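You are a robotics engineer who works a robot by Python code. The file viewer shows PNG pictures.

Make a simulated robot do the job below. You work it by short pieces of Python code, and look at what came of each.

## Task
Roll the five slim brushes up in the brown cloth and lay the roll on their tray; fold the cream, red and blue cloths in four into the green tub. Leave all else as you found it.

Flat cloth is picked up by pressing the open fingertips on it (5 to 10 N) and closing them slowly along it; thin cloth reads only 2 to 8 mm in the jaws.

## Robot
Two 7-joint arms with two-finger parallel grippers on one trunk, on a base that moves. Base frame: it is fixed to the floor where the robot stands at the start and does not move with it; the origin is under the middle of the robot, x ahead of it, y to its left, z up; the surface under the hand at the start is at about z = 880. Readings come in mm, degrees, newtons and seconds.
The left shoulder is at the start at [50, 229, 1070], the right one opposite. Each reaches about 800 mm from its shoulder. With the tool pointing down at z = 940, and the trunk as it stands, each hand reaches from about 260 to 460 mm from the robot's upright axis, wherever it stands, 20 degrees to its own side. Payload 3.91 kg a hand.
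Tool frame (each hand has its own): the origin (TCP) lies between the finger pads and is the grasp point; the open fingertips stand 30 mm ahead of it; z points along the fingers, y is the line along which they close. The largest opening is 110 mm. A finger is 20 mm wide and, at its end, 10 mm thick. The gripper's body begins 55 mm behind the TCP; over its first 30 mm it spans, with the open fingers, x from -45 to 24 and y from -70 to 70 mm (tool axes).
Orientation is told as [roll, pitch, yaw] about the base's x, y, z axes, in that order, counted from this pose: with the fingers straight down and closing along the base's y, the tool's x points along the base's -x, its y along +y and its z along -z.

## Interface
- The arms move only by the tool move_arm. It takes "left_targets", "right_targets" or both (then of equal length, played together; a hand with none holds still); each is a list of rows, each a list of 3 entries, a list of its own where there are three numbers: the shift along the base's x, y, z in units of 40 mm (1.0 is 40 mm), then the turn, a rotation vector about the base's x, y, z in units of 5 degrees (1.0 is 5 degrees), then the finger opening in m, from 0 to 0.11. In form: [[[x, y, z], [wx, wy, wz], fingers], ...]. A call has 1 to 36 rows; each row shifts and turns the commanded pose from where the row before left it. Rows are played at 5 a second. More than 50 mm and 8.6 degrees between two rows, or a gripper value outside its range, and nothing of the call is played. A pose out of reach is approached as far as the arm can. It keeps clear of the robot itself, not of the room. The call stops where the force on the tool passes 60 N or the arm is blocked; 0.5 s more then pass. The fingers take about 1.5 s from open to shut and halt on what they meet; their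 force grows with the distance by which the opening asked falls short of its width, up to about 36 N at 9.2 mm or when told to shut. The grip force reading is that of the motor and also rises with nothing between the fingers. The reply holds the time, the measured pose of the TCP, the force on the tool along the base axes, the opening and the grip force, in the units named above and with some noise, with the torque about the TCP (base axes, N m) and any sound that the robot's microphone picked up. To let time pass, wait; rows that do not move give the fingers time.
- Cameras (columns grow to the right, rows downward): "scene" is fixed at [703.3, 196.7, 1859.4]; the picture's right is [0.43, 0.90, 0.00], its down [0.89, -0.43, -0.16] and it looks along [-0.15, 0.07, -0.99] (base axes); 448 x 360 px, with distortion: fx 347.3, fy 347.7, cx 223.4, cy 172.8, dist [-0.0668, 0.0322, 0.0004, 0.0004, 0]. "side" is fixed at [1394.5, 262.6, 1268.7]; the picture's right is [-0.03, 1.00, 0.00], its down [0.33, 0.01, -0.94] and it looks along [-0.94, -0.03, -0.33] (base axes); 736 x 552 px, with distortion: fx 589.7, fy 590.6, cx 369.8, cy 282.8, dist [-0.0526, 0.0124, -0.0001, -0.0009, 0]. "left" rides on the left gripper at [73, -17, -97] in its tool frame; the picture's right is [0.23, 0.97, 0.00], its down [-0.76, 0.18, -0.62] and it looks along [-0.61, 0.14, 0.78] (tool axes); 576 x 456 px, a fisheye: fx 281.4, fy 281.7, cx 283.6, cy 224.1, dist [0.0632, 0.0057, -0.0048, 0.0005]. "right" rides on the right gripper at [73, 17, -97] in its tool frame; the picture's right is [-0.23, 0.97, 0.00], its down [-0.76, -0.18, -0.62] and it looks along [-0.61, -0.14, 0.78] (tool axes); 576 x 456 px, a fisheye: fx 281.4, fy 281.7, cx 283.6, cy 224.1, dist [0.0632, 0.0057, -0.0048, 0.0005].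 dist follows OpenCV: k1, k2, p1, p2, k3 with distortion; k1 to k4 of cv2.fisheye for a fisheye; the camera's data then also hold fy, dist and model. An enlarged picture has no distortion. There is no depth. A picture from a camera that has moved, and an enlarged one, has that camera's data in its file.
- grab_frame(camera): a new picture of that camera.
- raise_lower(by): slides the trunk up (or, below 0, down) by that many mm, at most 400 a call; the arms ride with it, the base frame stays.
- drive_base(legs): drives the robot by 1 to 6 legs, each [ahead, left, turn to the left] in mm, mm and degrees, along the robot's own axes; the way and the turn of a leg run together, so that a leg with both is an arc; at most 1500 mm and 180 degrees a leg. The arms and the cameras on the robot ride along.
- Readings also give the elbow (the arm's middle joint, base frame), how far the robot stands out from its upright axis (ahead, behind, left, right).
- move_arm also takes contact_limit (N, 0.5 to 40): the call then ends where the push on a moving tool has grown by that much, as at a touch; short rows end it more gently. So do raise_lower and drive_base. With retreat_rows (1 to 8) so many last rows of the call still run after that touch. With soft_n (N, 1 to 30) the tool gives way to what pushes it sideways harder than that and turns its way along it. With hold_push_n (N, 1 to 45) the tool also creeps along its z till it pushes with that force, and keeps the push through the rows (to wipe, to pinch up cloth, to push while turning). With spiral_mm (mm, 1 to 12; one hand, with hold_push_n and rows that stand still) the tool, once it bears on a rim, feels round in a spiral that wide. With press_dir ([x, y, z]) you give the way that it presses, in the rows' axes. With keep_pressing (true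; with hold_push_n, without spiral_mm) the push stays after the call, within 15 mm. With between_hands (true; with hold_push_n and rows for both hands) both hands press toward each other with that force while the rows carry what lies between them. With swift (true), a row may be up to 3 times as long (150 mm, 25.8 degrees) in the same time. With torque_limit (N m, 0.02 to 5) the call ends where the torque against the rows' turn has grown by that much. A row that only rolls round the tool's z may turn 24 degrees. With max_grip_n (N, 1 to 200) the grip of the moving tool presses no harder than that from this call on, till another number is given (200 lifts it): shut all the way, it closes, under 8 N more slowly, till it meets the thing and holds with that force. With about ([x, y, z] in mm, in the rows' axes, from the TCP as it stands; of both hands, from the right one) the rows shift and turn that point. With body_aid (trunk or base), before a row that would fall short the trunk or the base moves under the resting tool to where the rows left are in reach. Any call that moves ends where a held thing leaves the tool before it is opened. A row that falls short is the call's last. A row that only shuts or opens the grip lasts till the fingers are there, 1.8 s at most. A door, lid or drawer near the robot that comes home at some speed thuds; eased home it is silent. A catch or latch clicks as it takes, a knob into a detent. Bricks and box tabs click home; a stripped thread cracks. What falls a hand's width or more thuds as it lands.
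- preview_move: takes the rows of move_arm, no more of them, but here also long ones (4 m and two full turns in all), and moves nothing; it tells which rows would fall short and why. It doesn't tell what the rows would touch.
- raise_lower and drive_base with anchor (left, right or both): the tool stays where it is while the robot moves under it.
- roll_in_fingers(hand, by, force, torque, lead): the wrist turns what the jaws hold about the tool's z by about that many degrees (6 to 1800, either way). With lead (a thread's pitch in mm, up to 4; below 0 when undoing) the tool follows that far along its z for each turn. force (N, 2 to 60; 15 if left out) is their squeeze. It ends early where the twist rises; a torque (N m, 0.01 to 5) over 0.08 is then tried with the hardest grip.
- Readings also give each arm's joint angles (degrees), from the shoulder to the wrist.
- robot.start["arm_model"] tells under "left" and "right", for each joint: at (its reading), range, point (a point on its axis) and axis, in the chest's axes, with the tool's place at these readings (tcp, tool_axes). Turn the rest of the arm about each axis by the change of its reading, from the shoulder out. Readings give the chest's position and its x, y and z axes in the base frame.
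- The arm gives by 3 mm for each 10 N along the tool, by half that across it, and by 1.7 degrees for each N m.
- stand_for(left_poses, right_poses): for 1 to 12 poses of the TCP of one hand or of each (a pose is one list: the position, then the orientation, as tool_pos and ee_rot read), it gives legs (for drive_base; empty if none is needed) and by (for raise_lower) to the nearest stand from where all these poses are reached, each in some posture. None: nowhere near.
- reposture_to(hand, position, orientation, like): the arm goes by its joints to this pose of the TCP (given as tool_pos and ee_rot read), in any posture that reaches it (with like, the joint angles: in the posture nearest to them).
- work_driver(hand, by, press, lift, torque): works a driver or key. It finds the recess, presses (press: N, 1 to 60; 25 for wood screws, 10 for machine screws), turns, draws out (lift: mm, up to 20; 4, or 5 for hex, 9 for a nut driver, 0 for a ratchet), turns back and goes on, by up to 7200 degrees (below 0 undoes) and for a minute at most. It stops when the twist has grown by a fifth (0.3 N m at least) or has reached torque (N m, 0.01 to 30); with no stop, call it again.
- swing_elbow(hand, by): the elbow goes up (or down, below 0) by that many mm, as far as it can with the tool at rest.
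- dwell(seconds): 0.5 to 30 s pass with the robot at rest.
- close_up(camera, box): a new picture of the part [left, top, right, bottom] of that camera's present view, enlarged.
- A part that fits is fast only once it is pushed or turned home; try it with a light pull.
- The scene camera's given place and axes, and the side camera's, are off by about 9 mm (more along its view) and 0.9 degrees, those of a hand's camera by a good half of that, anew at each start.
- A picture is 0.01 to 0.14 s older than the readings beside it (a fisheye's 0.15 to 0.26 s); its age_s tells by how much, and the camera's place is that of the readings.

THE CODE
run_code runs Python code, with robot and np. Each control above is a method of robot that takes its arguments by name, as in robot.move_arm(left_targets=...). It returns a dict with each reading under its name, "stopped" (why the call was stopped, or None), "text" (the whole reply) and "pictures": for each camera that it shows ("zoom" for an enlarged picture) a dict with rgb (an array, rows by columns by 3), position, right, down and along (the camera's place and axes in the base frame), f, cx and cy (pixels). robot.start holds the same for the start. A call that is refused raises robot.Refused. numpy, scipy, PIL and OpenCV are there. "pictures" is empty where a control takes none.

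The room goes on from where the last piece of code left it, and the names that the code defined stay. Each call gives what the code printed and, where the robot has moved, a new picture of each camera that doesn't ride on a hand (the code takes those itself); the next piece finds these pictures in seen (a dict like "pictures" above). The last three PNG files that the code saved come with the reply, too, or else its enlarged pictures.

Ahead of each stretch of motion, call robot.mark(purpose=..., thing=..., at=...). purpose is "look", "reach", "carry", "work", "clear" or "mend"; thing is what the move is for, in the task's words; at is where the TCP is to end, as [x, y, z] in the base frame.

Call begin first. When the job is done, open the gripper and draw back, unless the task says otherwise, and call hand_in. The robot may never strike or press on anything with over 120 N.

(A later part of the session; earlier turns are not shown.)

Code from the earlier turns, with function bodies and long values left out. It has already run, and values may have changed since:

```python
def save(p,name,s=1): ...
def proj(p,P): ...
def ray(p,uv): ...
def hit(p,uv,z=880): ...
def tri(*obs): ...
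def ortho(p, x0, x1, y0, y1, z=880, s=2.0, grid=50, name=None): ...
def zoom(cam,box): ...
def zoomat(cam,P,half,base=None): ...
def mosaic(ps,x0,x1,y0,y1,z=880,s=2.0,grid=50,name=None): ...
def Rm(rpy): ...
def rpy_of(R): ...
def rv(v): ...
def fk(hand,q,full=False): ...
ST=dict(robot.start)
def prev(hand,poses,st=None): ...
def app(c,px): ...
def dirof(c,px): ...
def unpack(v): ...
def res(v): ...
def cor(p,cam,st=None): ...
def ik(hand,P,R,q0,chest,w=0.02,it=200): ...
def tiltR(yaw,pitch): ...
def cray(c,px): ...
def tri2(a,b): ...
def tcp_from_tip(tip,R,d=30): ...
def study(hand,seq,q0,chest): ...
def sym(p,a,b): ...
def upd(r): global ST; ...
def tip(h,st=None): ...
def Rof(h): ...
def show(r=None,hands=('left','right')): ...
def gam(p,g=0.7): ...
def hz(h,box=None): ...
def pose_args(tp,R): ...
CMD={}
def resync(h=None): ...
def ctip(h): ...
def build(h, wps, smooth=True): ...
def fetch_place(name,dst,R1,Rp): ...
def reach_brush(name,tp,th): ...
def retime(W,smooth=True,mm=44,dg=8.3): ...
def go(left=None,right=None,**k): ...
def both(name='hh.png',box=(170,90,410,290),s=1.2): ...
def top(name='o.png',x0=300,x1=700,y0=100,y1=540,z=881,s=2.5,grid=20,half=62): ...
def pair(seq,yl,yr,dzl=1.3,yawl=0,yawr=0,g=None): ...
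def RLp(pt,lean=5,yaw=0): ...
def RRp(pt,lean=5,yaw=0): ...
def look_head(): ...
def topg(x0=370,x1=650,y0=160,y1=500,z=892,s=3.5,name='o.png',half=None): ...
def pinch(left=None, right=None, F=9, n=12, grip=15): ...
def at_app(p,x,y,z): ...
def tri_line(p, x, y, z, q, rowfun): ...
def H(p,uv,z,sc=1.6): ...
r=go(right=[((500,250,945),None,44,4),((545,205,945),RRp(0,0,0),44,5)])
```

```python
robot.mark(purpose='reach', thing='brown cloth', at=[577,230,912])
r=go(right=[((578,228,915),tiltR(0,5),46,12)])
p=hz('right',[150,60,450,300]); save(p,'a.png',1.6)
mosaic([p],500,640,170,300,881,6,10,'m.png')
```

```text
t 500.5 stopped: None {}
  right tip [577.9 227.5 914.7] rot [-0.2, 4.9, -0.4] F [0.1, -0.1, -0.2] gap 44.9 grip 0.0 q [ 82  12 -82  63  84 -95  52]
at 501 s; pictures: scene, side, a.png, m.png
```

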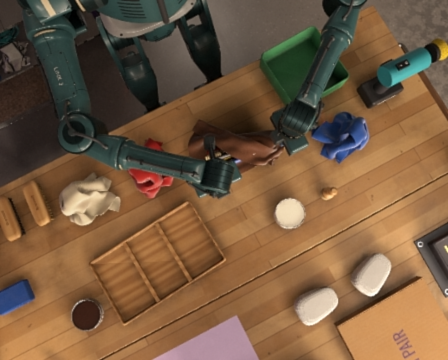

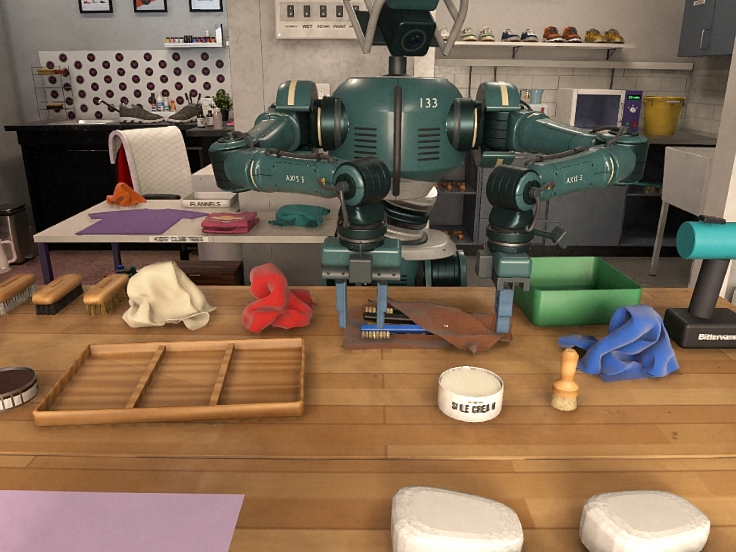

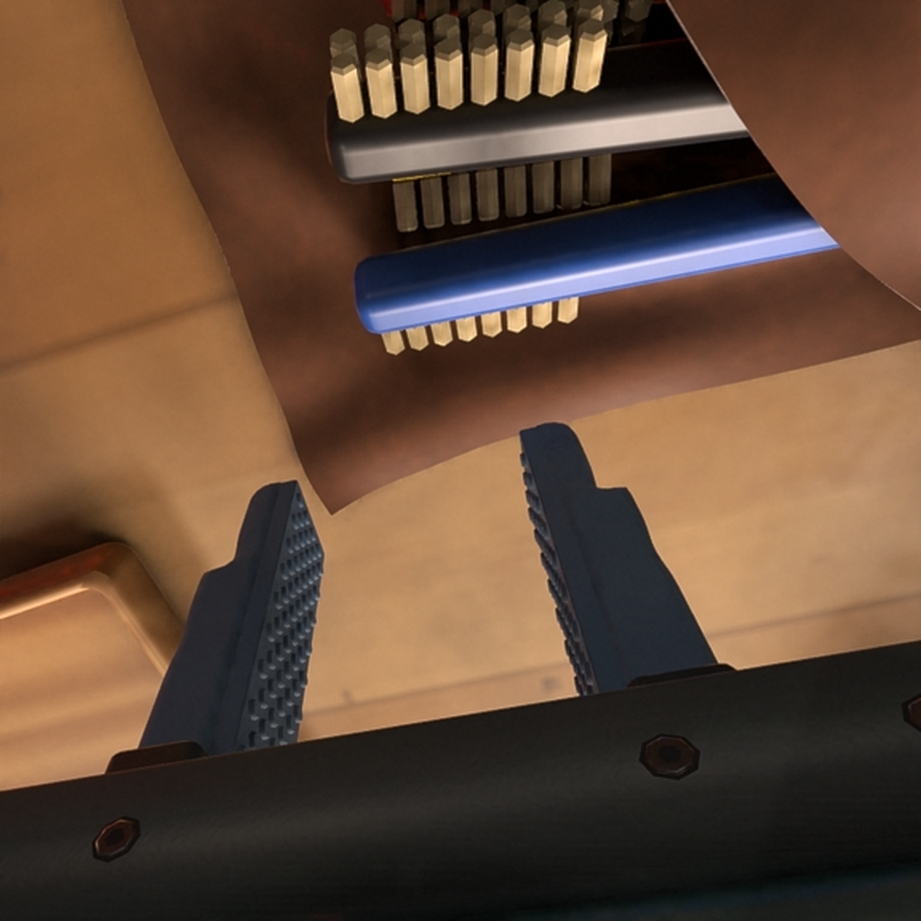

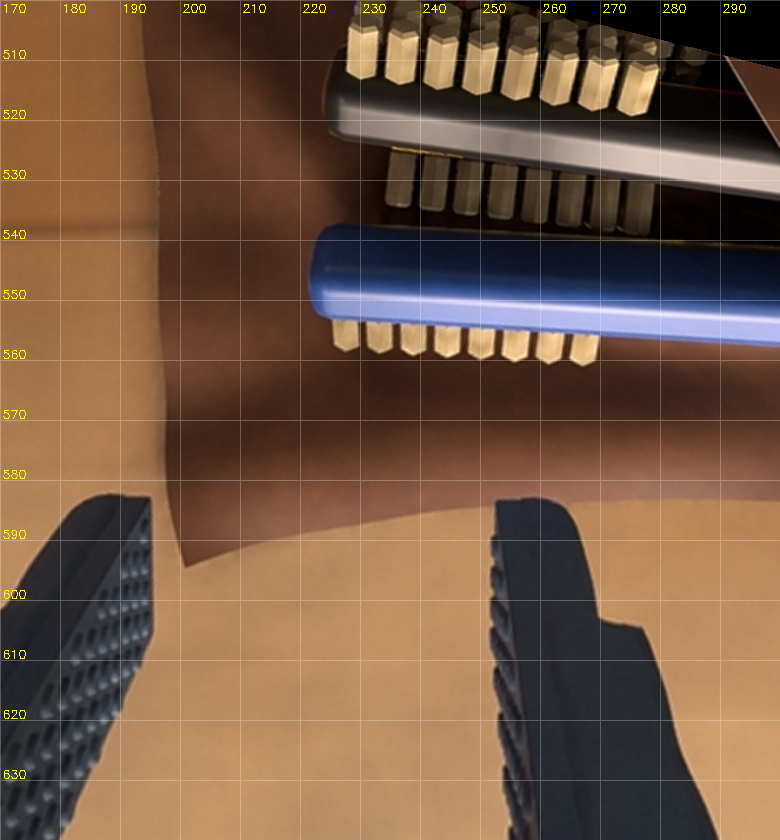

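```python
r=pinch(right=((578,230),tiltR(0,2),45,(0,0)),F=9)
print(ST['right_finger_gap'], tip('right'))
p=hz('right',[150,60,450,300]); save(p,'a.png',1.6)
save(cor(zoomat('side',[560,260,890],80),'side'),'z1.png',1.5)
```

```text
t 509.5 stopped: None {}
  right tip [578.4 231.3 879.7] rot [0.1, 1.7, 0.4] F [0.3, 1.8, 8.0] gap 1.9 grip 35.6 q [ 79  12 -85  66  81 -89  53]
1.9 [578.4 231.3 879.7]
at 510 s; pictures: scene, side, a.png, z1.png
```

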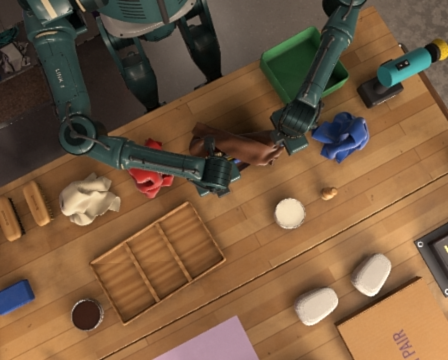

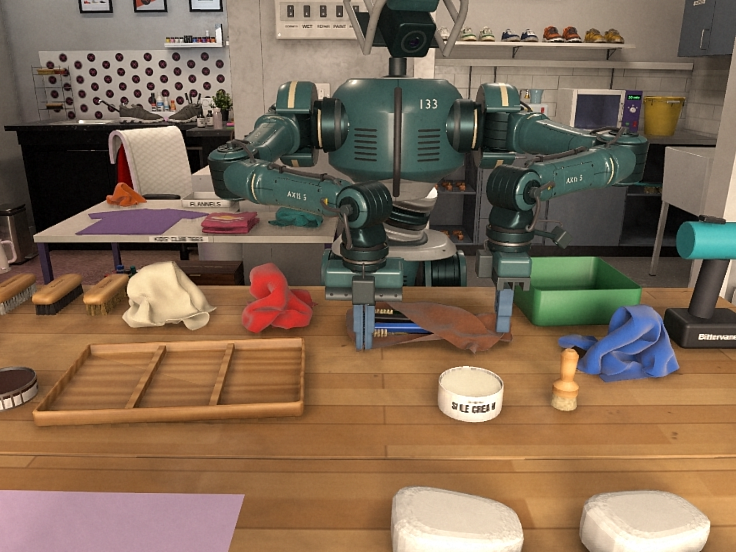

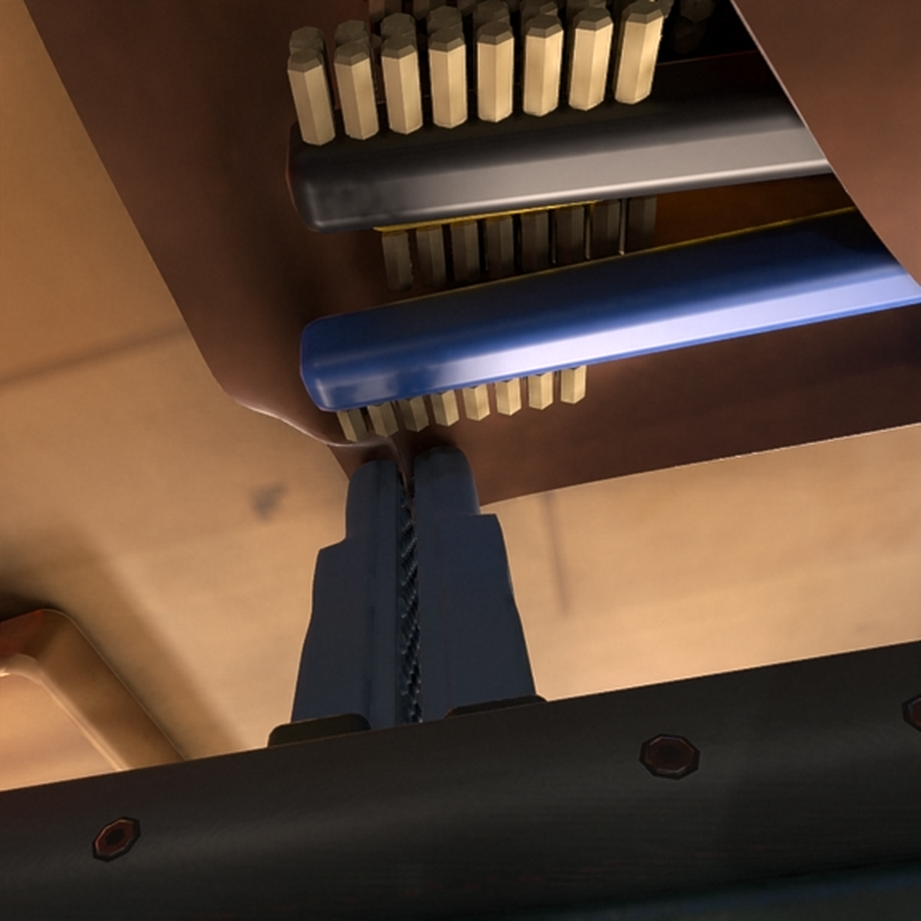

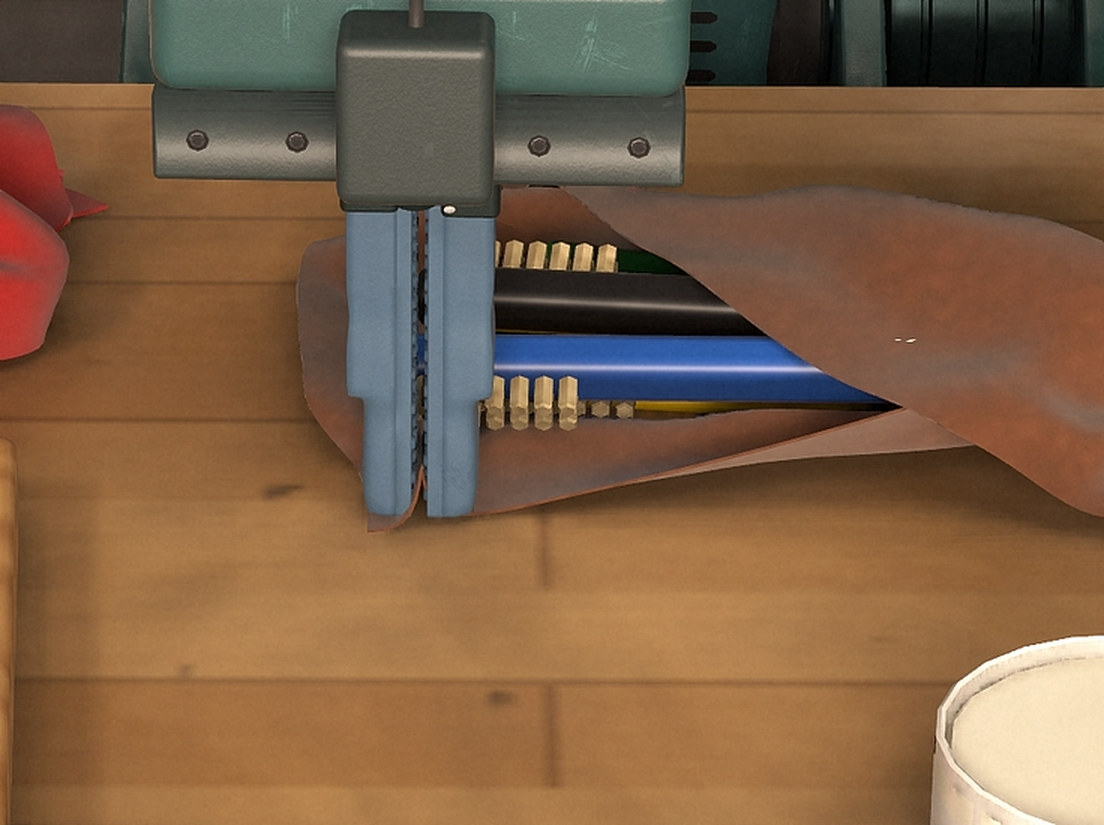

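```python
resync(); CMD['left'][2]=0; CMD['right'][2]=0
robot.mark(purpose='work', thing='brown cloth', at=[500,240,958])
r=go(right=[((574,233,905),tiltR(0,-8),0,4),((550,236,937),tiltR(0,-25),0,5)])
p=hz('right',[120,30,480,320]); save(p,'a.png',1.6)
save(cor(zoomat('side',[530,300,900],130),'side'),'z1.png',1.5)
topg(370,670,130,530,895,2.5)
```

```text
t 511.7 stopped: None {}
  right tip [549.4 235.1 931.7] rot [-0.1, -24.8, 0.1] F [0.2, -0.2, -0.8] gap 1.9 grip 35.6 q [ 83  24 -89 102  59 -85  80]
at 512 s; pictures: scene, side, a.png, z1.png, o.png
```

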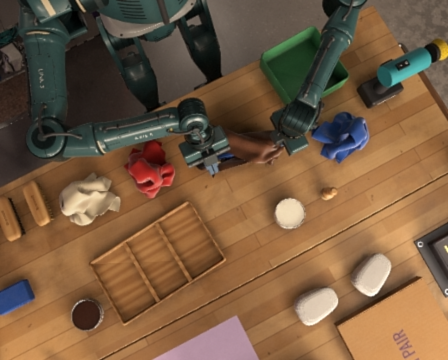

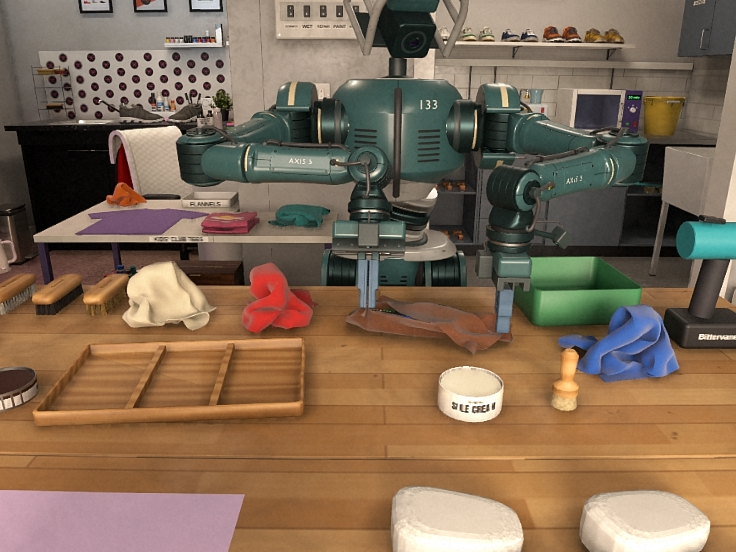

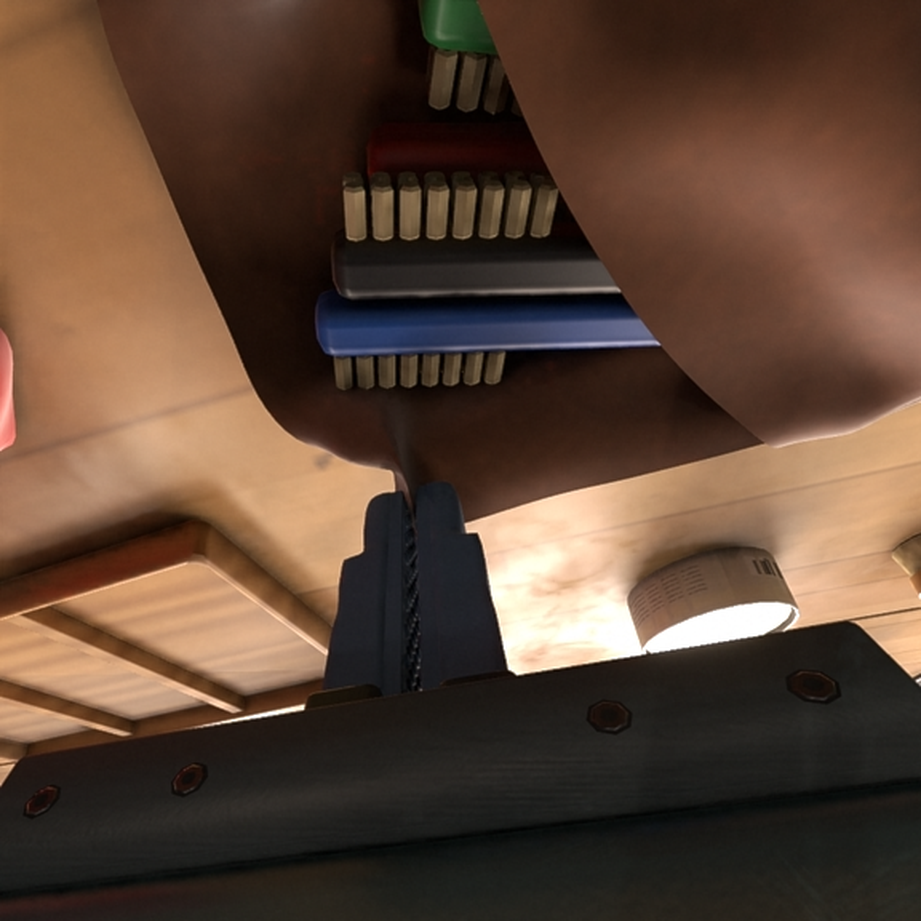

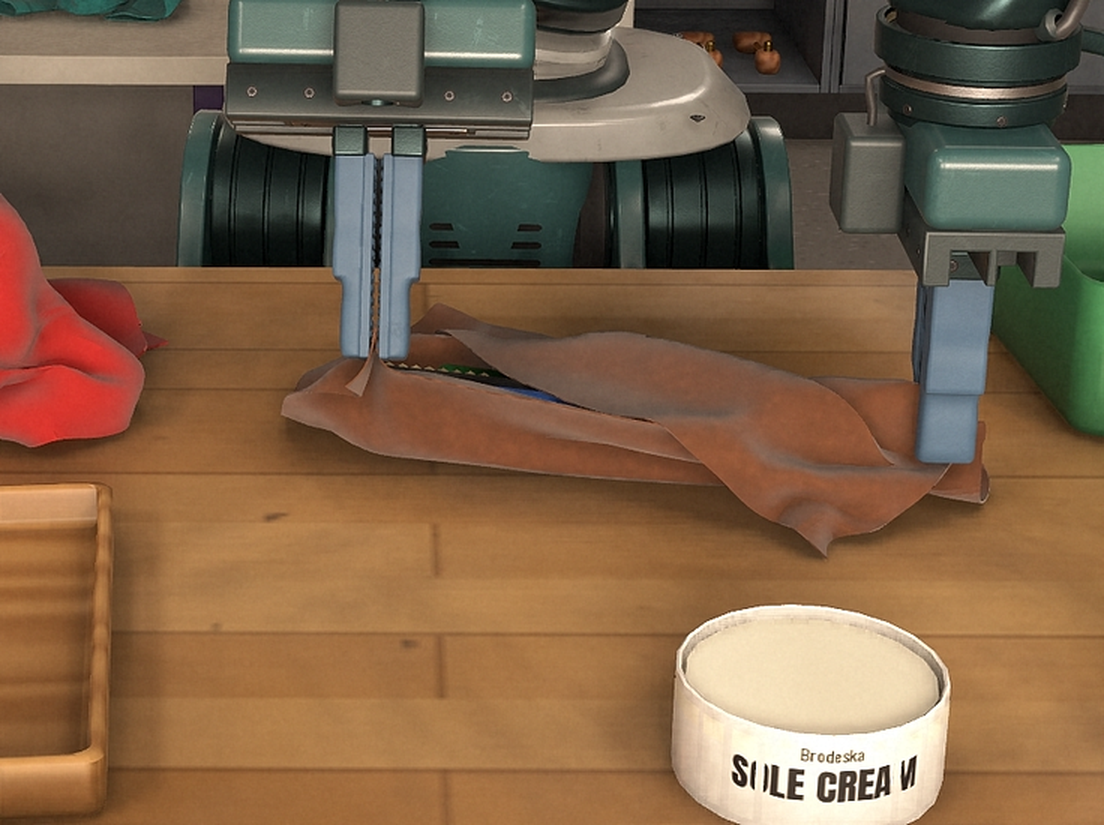

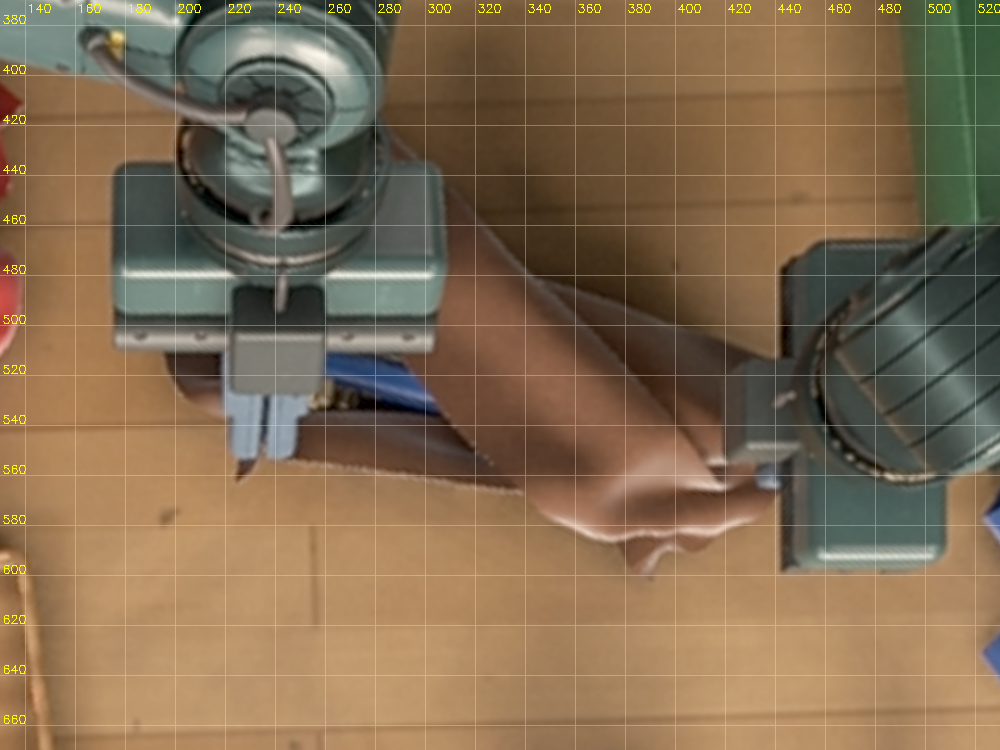

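```python
resync(); CMD['left'][2]=0; CMD['right'][2]=0
print(tip('left'))
r=go(right=[((522,237,940),tiltR(0,-38),0,4),((492,243,936),tiltR(0,-48),0,5)])
p=hz('right',[120,30,480,320]); save(p,'a.png',1.6)
save(cor(zoomat('side',[530,300,900],130),'side'),'z1.png',1.5)
topg(370,670,130,530,905,2.5)
```

```text
[556.  439.7 902.6]
t 514.0 stopped: None {}
  right tip [492.2 242.6 936. ] rot [0.0, -47.9, -0.2] F [0.4, -0.1, -0.7] gap 1.9 grip 36.3 q [ 81  23 -99 124  29 -96 103]
at 514 s; pictures: scene, side, a.png, z1.png, o.png
```

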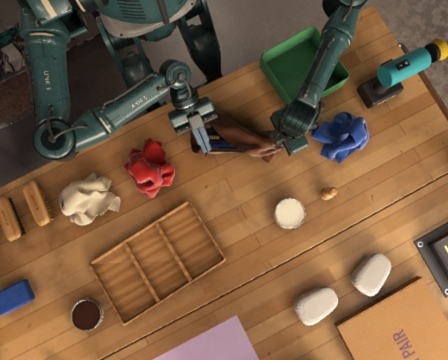

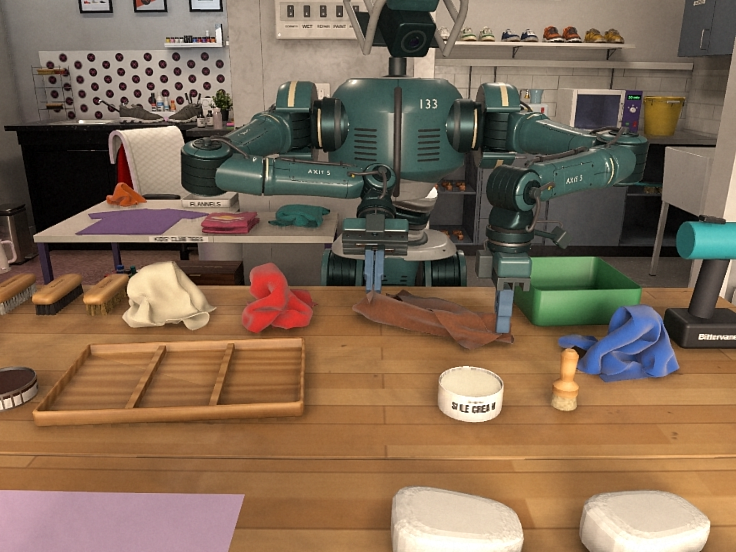

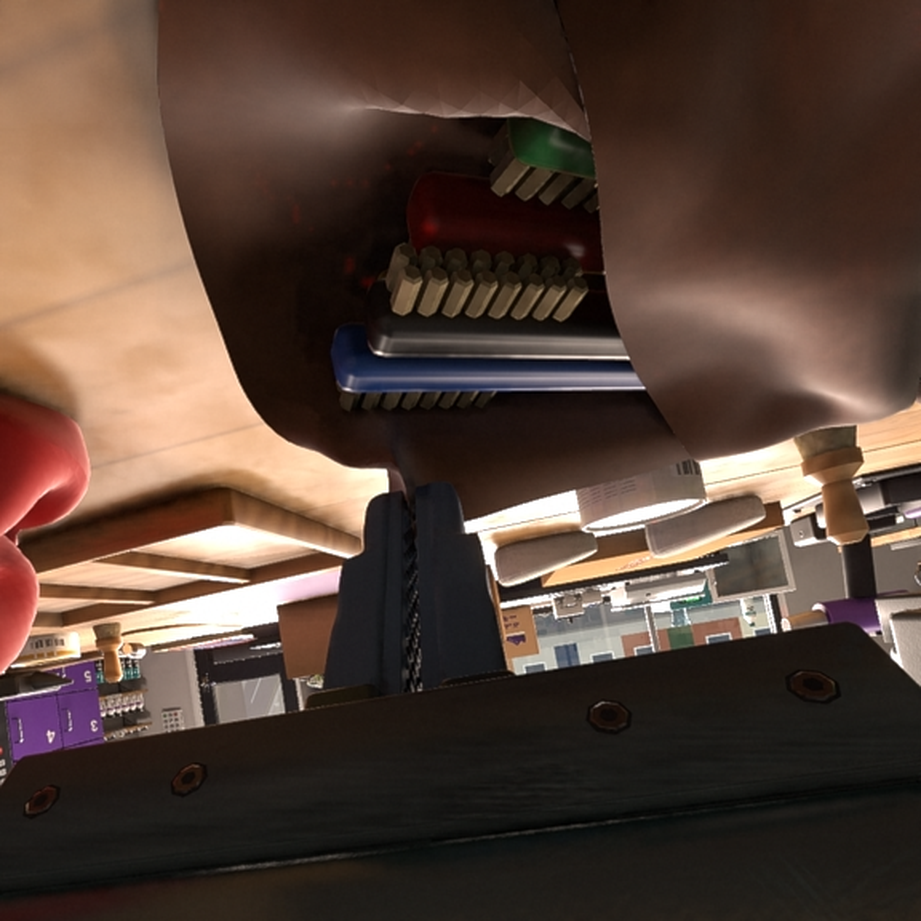

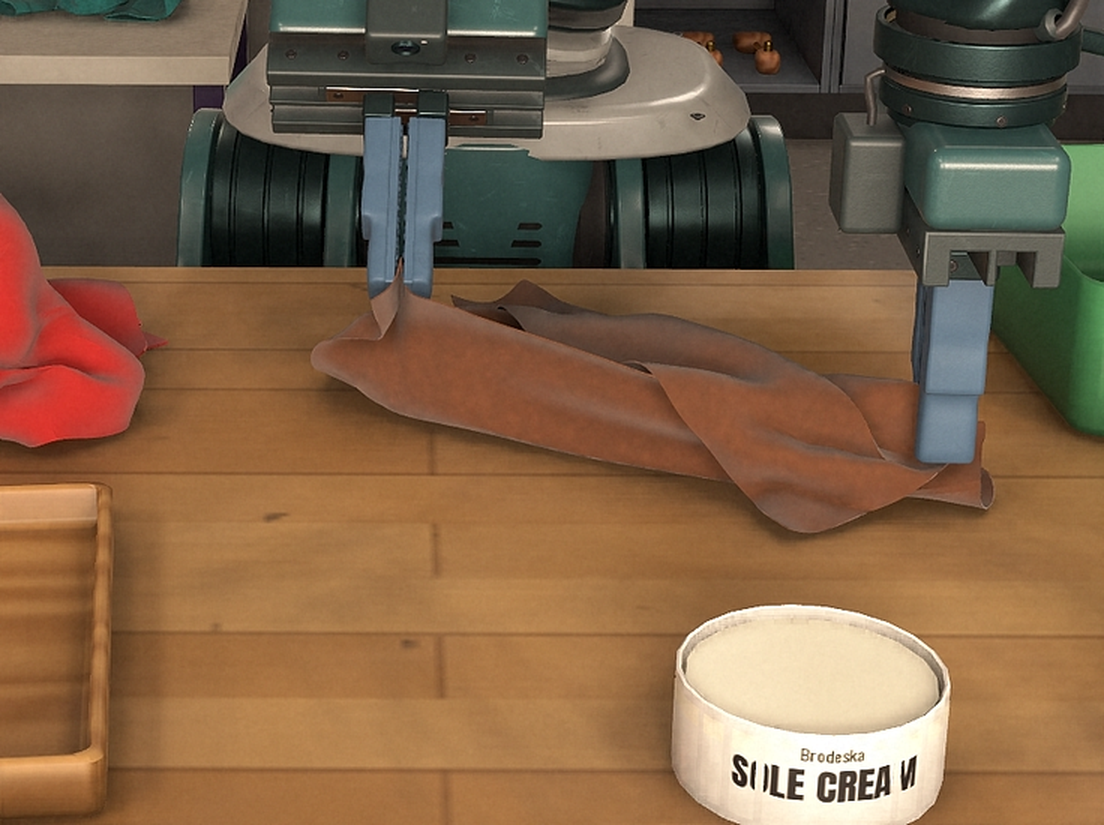

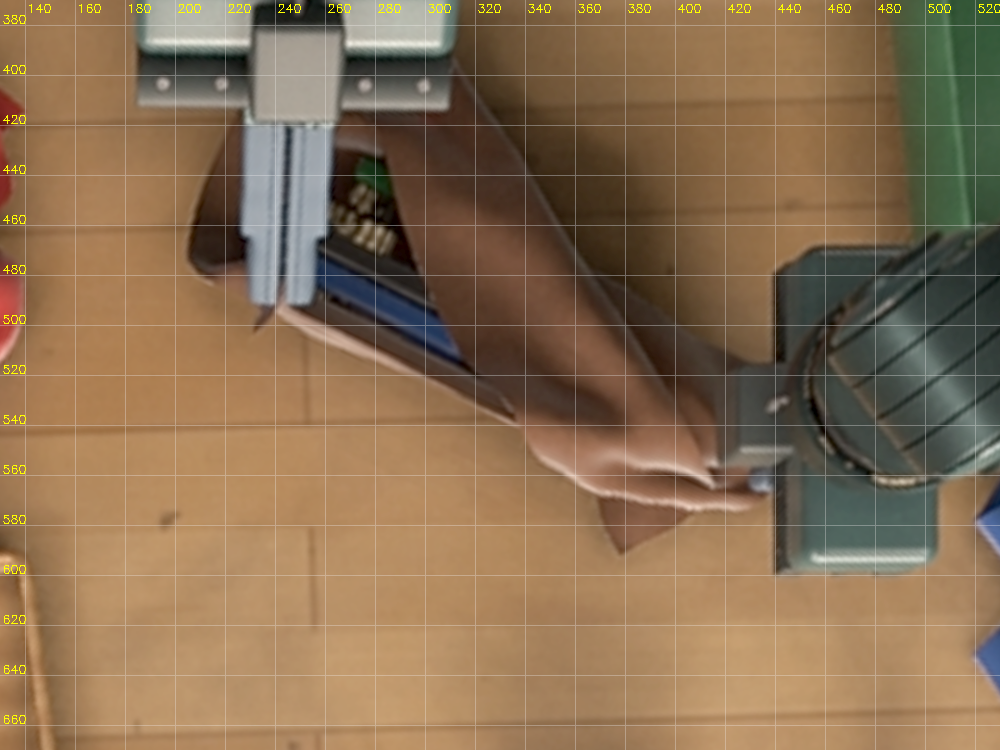

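```python
r=go(right=[((490,250,972),tiltR(-10,-48),0,6)])
p=hz('right',[120,30,480,320]); save(p,'a.png',1.6)
save(cor(zoomat('side',[500,300,910],130),'side'),'z1.png',1.5)
topg(330,630,130,530,905,2.5)
```

```text
t 515.9 stopped: None {}
  right tip [489.9 249.2 971.6] rot [11.3, -47.1, -15.2] F [0.4, 0.6, -1.6] gap 1.9 grip 36.1 q [  81   22  -93  126   33 -100  110]
at 516 s; pictures: scene, side, a.png, z1.png, o.png
```

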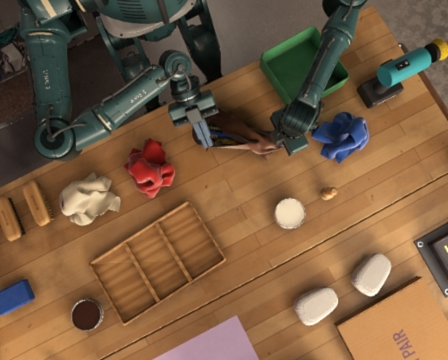

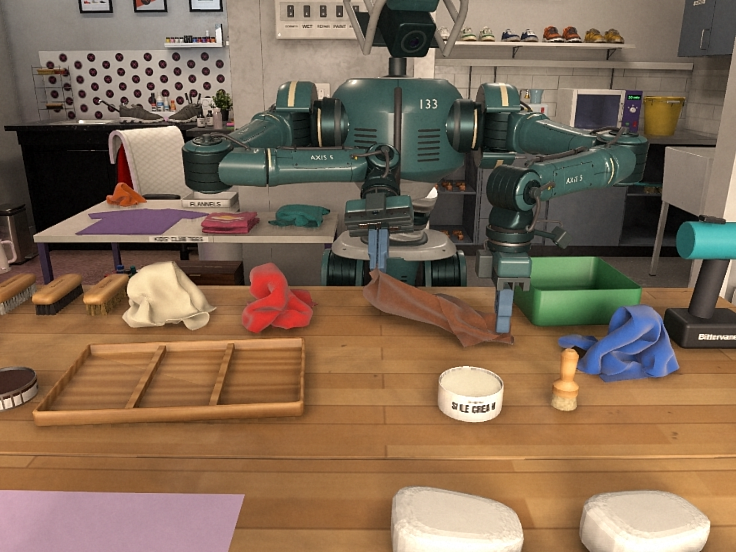

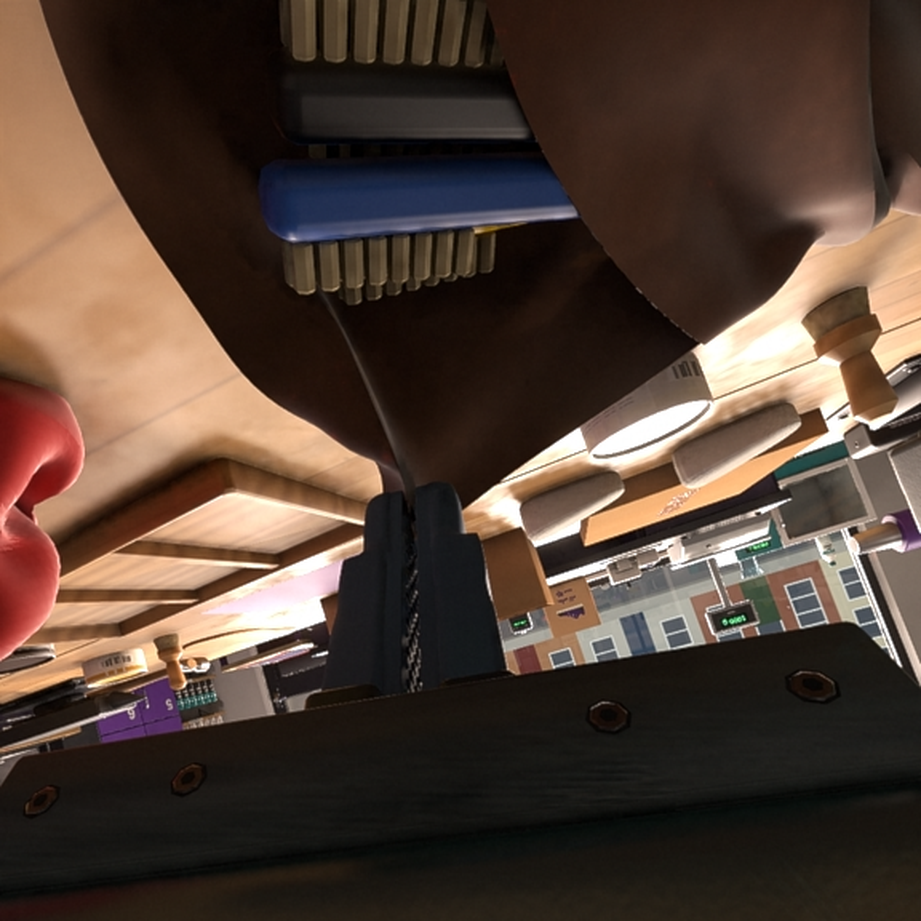

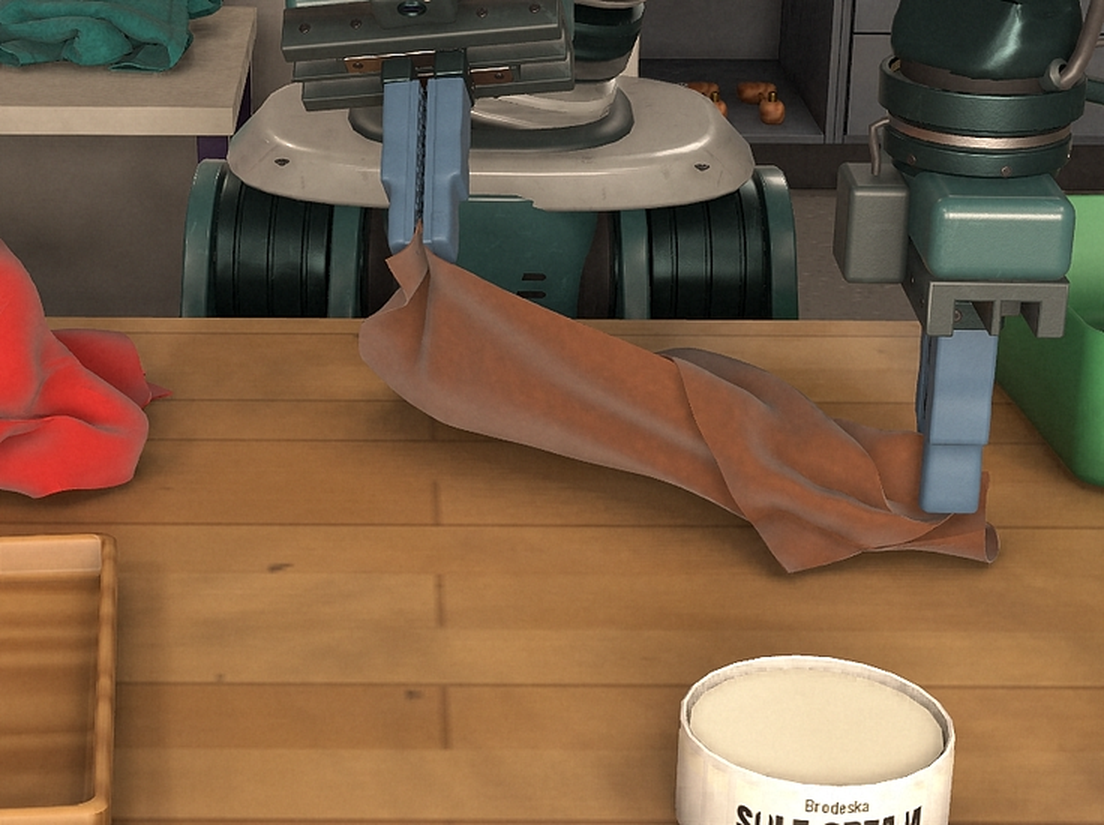

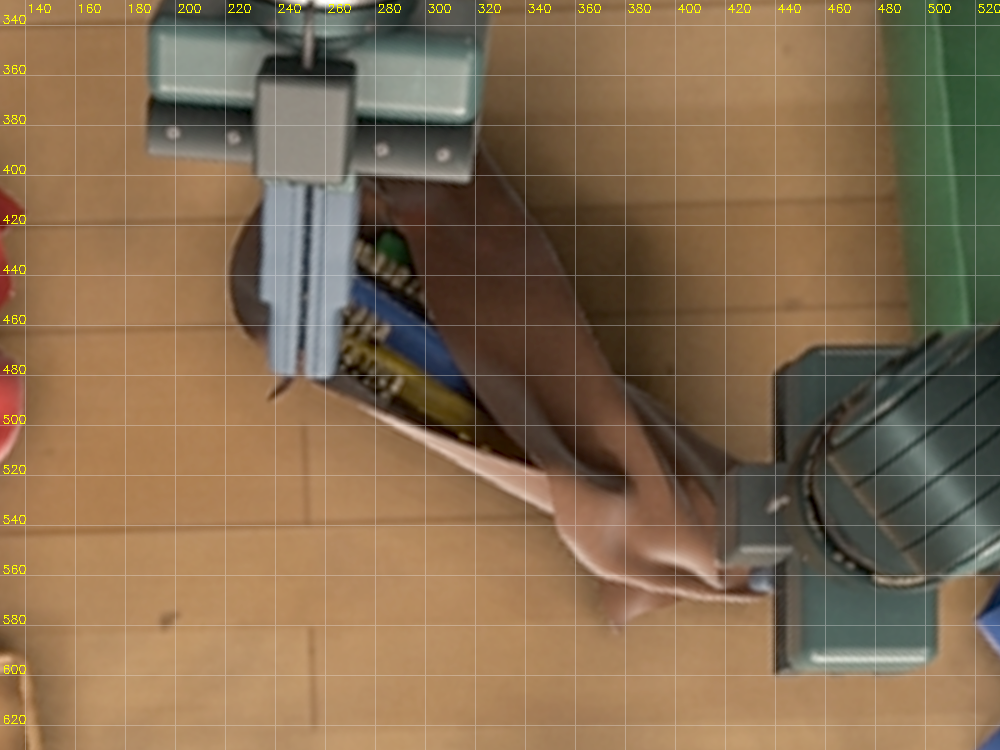

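```python
save(hz('right'),'a.png',2)
save(hz('left'),'b.png',2)
topg(360,600,200,470,905,4)
```

```text
at 516 s; pictures: a.png, b.png, o.png
```

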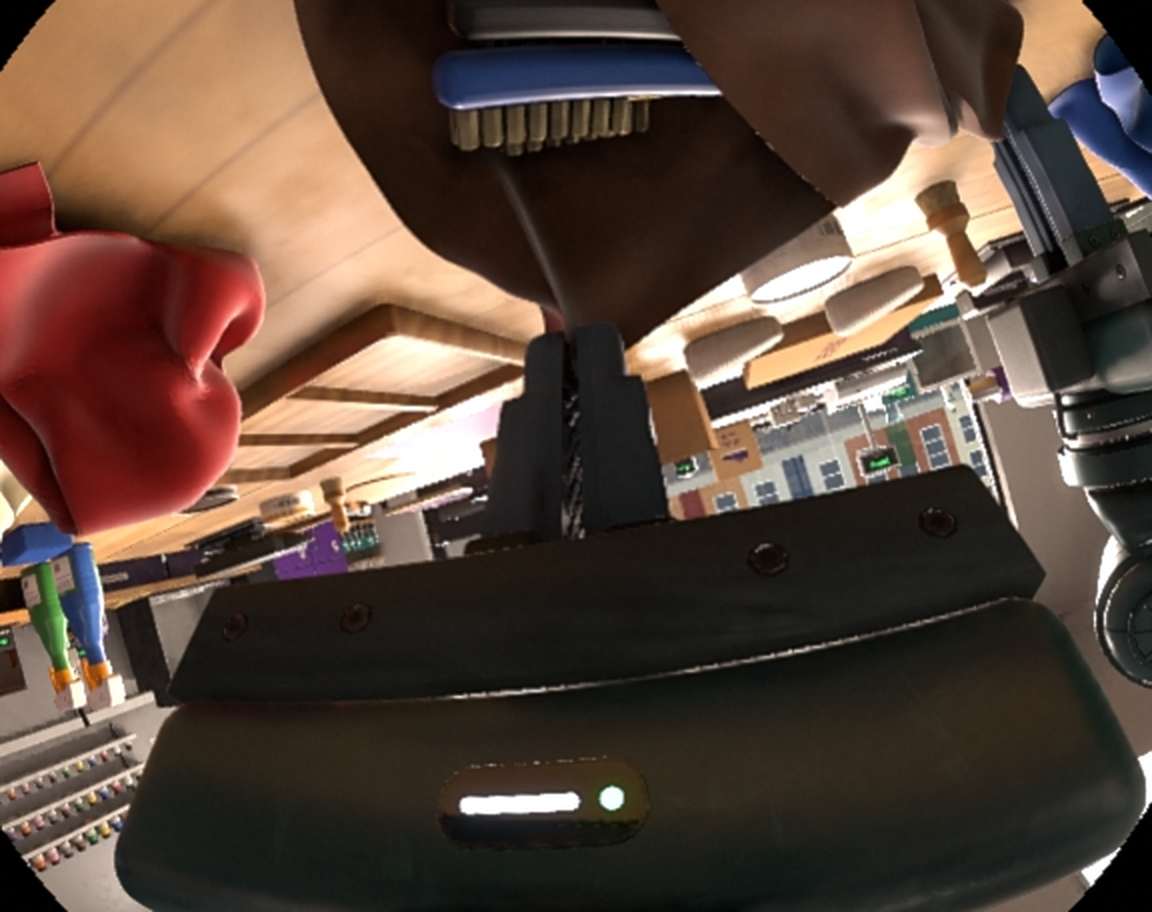

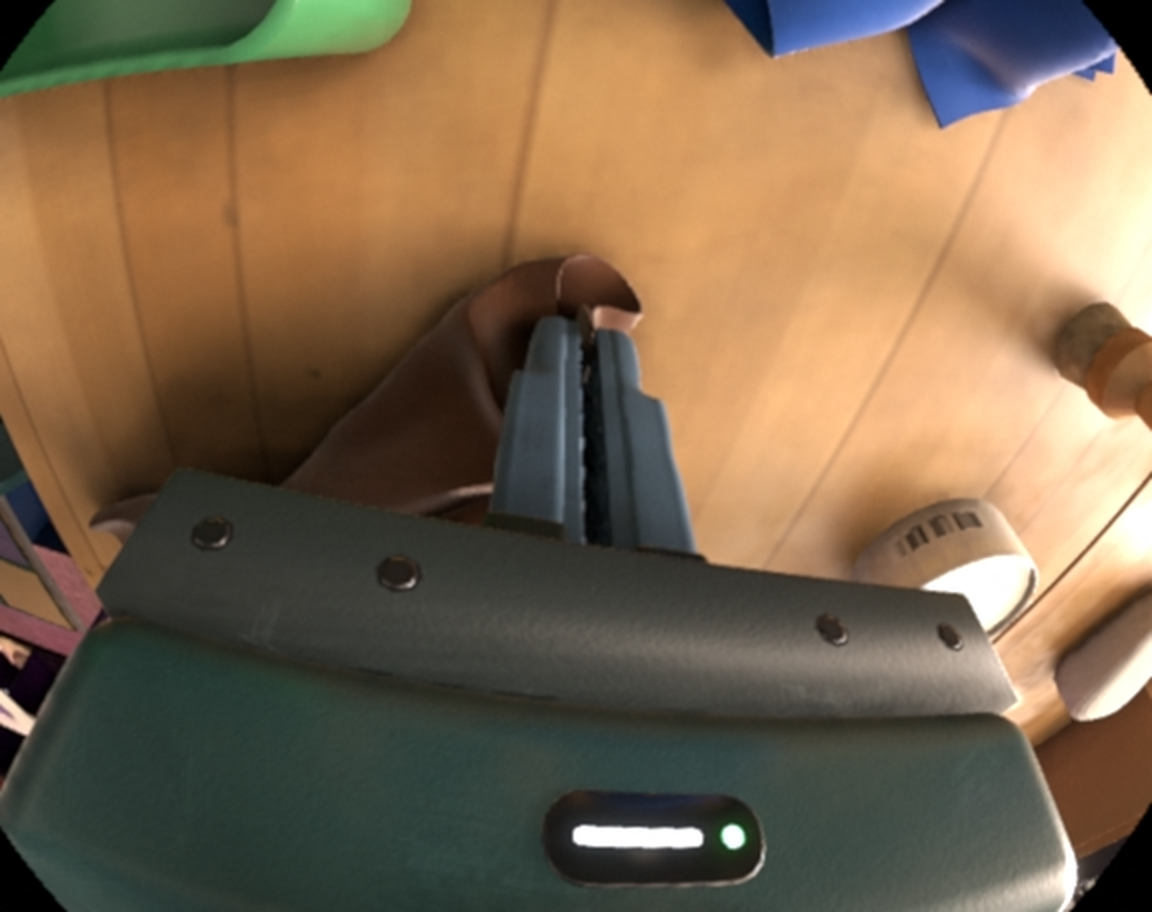

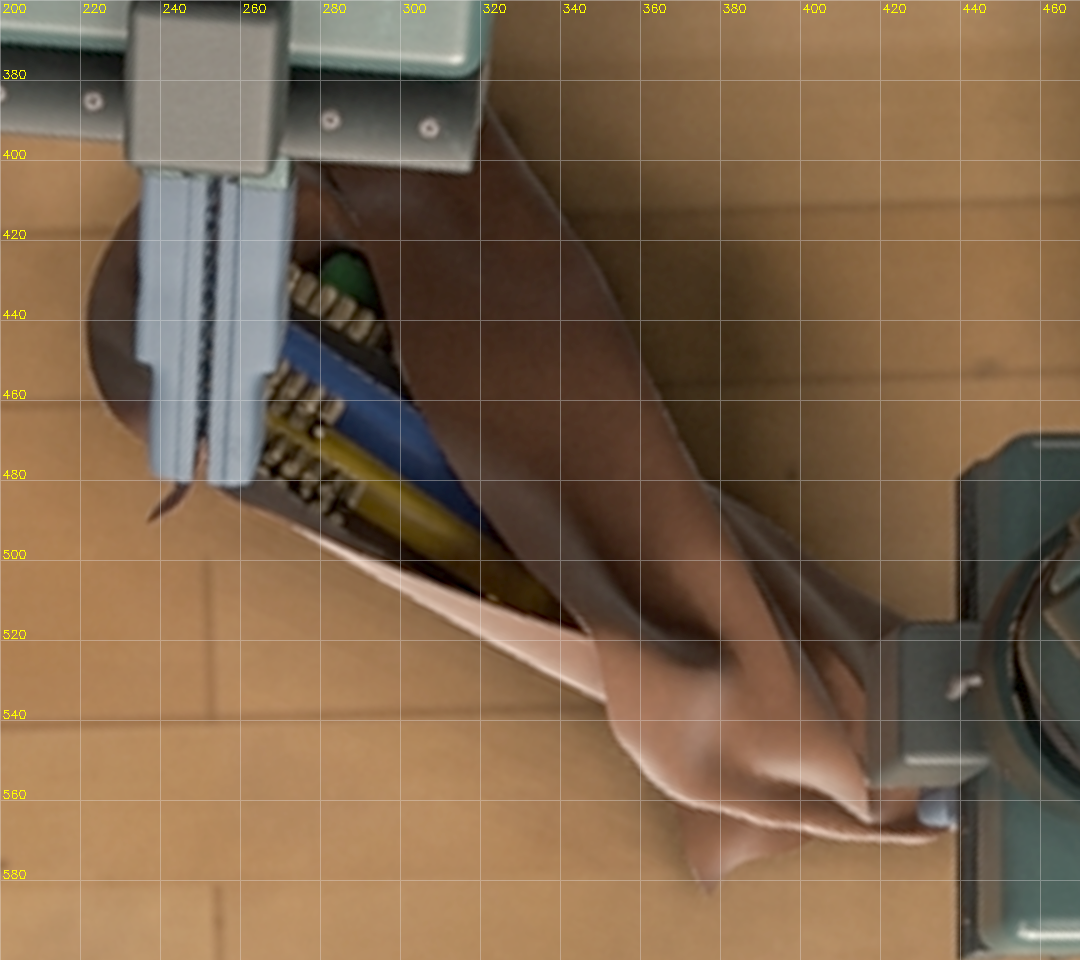

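```python
Rw=rv([0,0,-18])@tiltR(0,-50)
r=go(right=[((470,254,962),Rw,0,3),((446,263,944),Rw,0,4)])
save(hz('right'),'a.png',2)
save(cor(zoomat('side',[480,300,910],130),'side'),'z1.png',1.5)
topg(360,600,200,470,905,4)
```

```text
t 518.3 stopped: None {}
  right tip [446.2 262.3 943.1] rot [0.3, -49.8, -18.4] F [1.6, 0.6, -0.6] gap 1.9 grip 36.0 q [  88    5 -105  120   44 -113  131]
at 520 s; pictures: scene, side, a.png, z1.png, o.png
```

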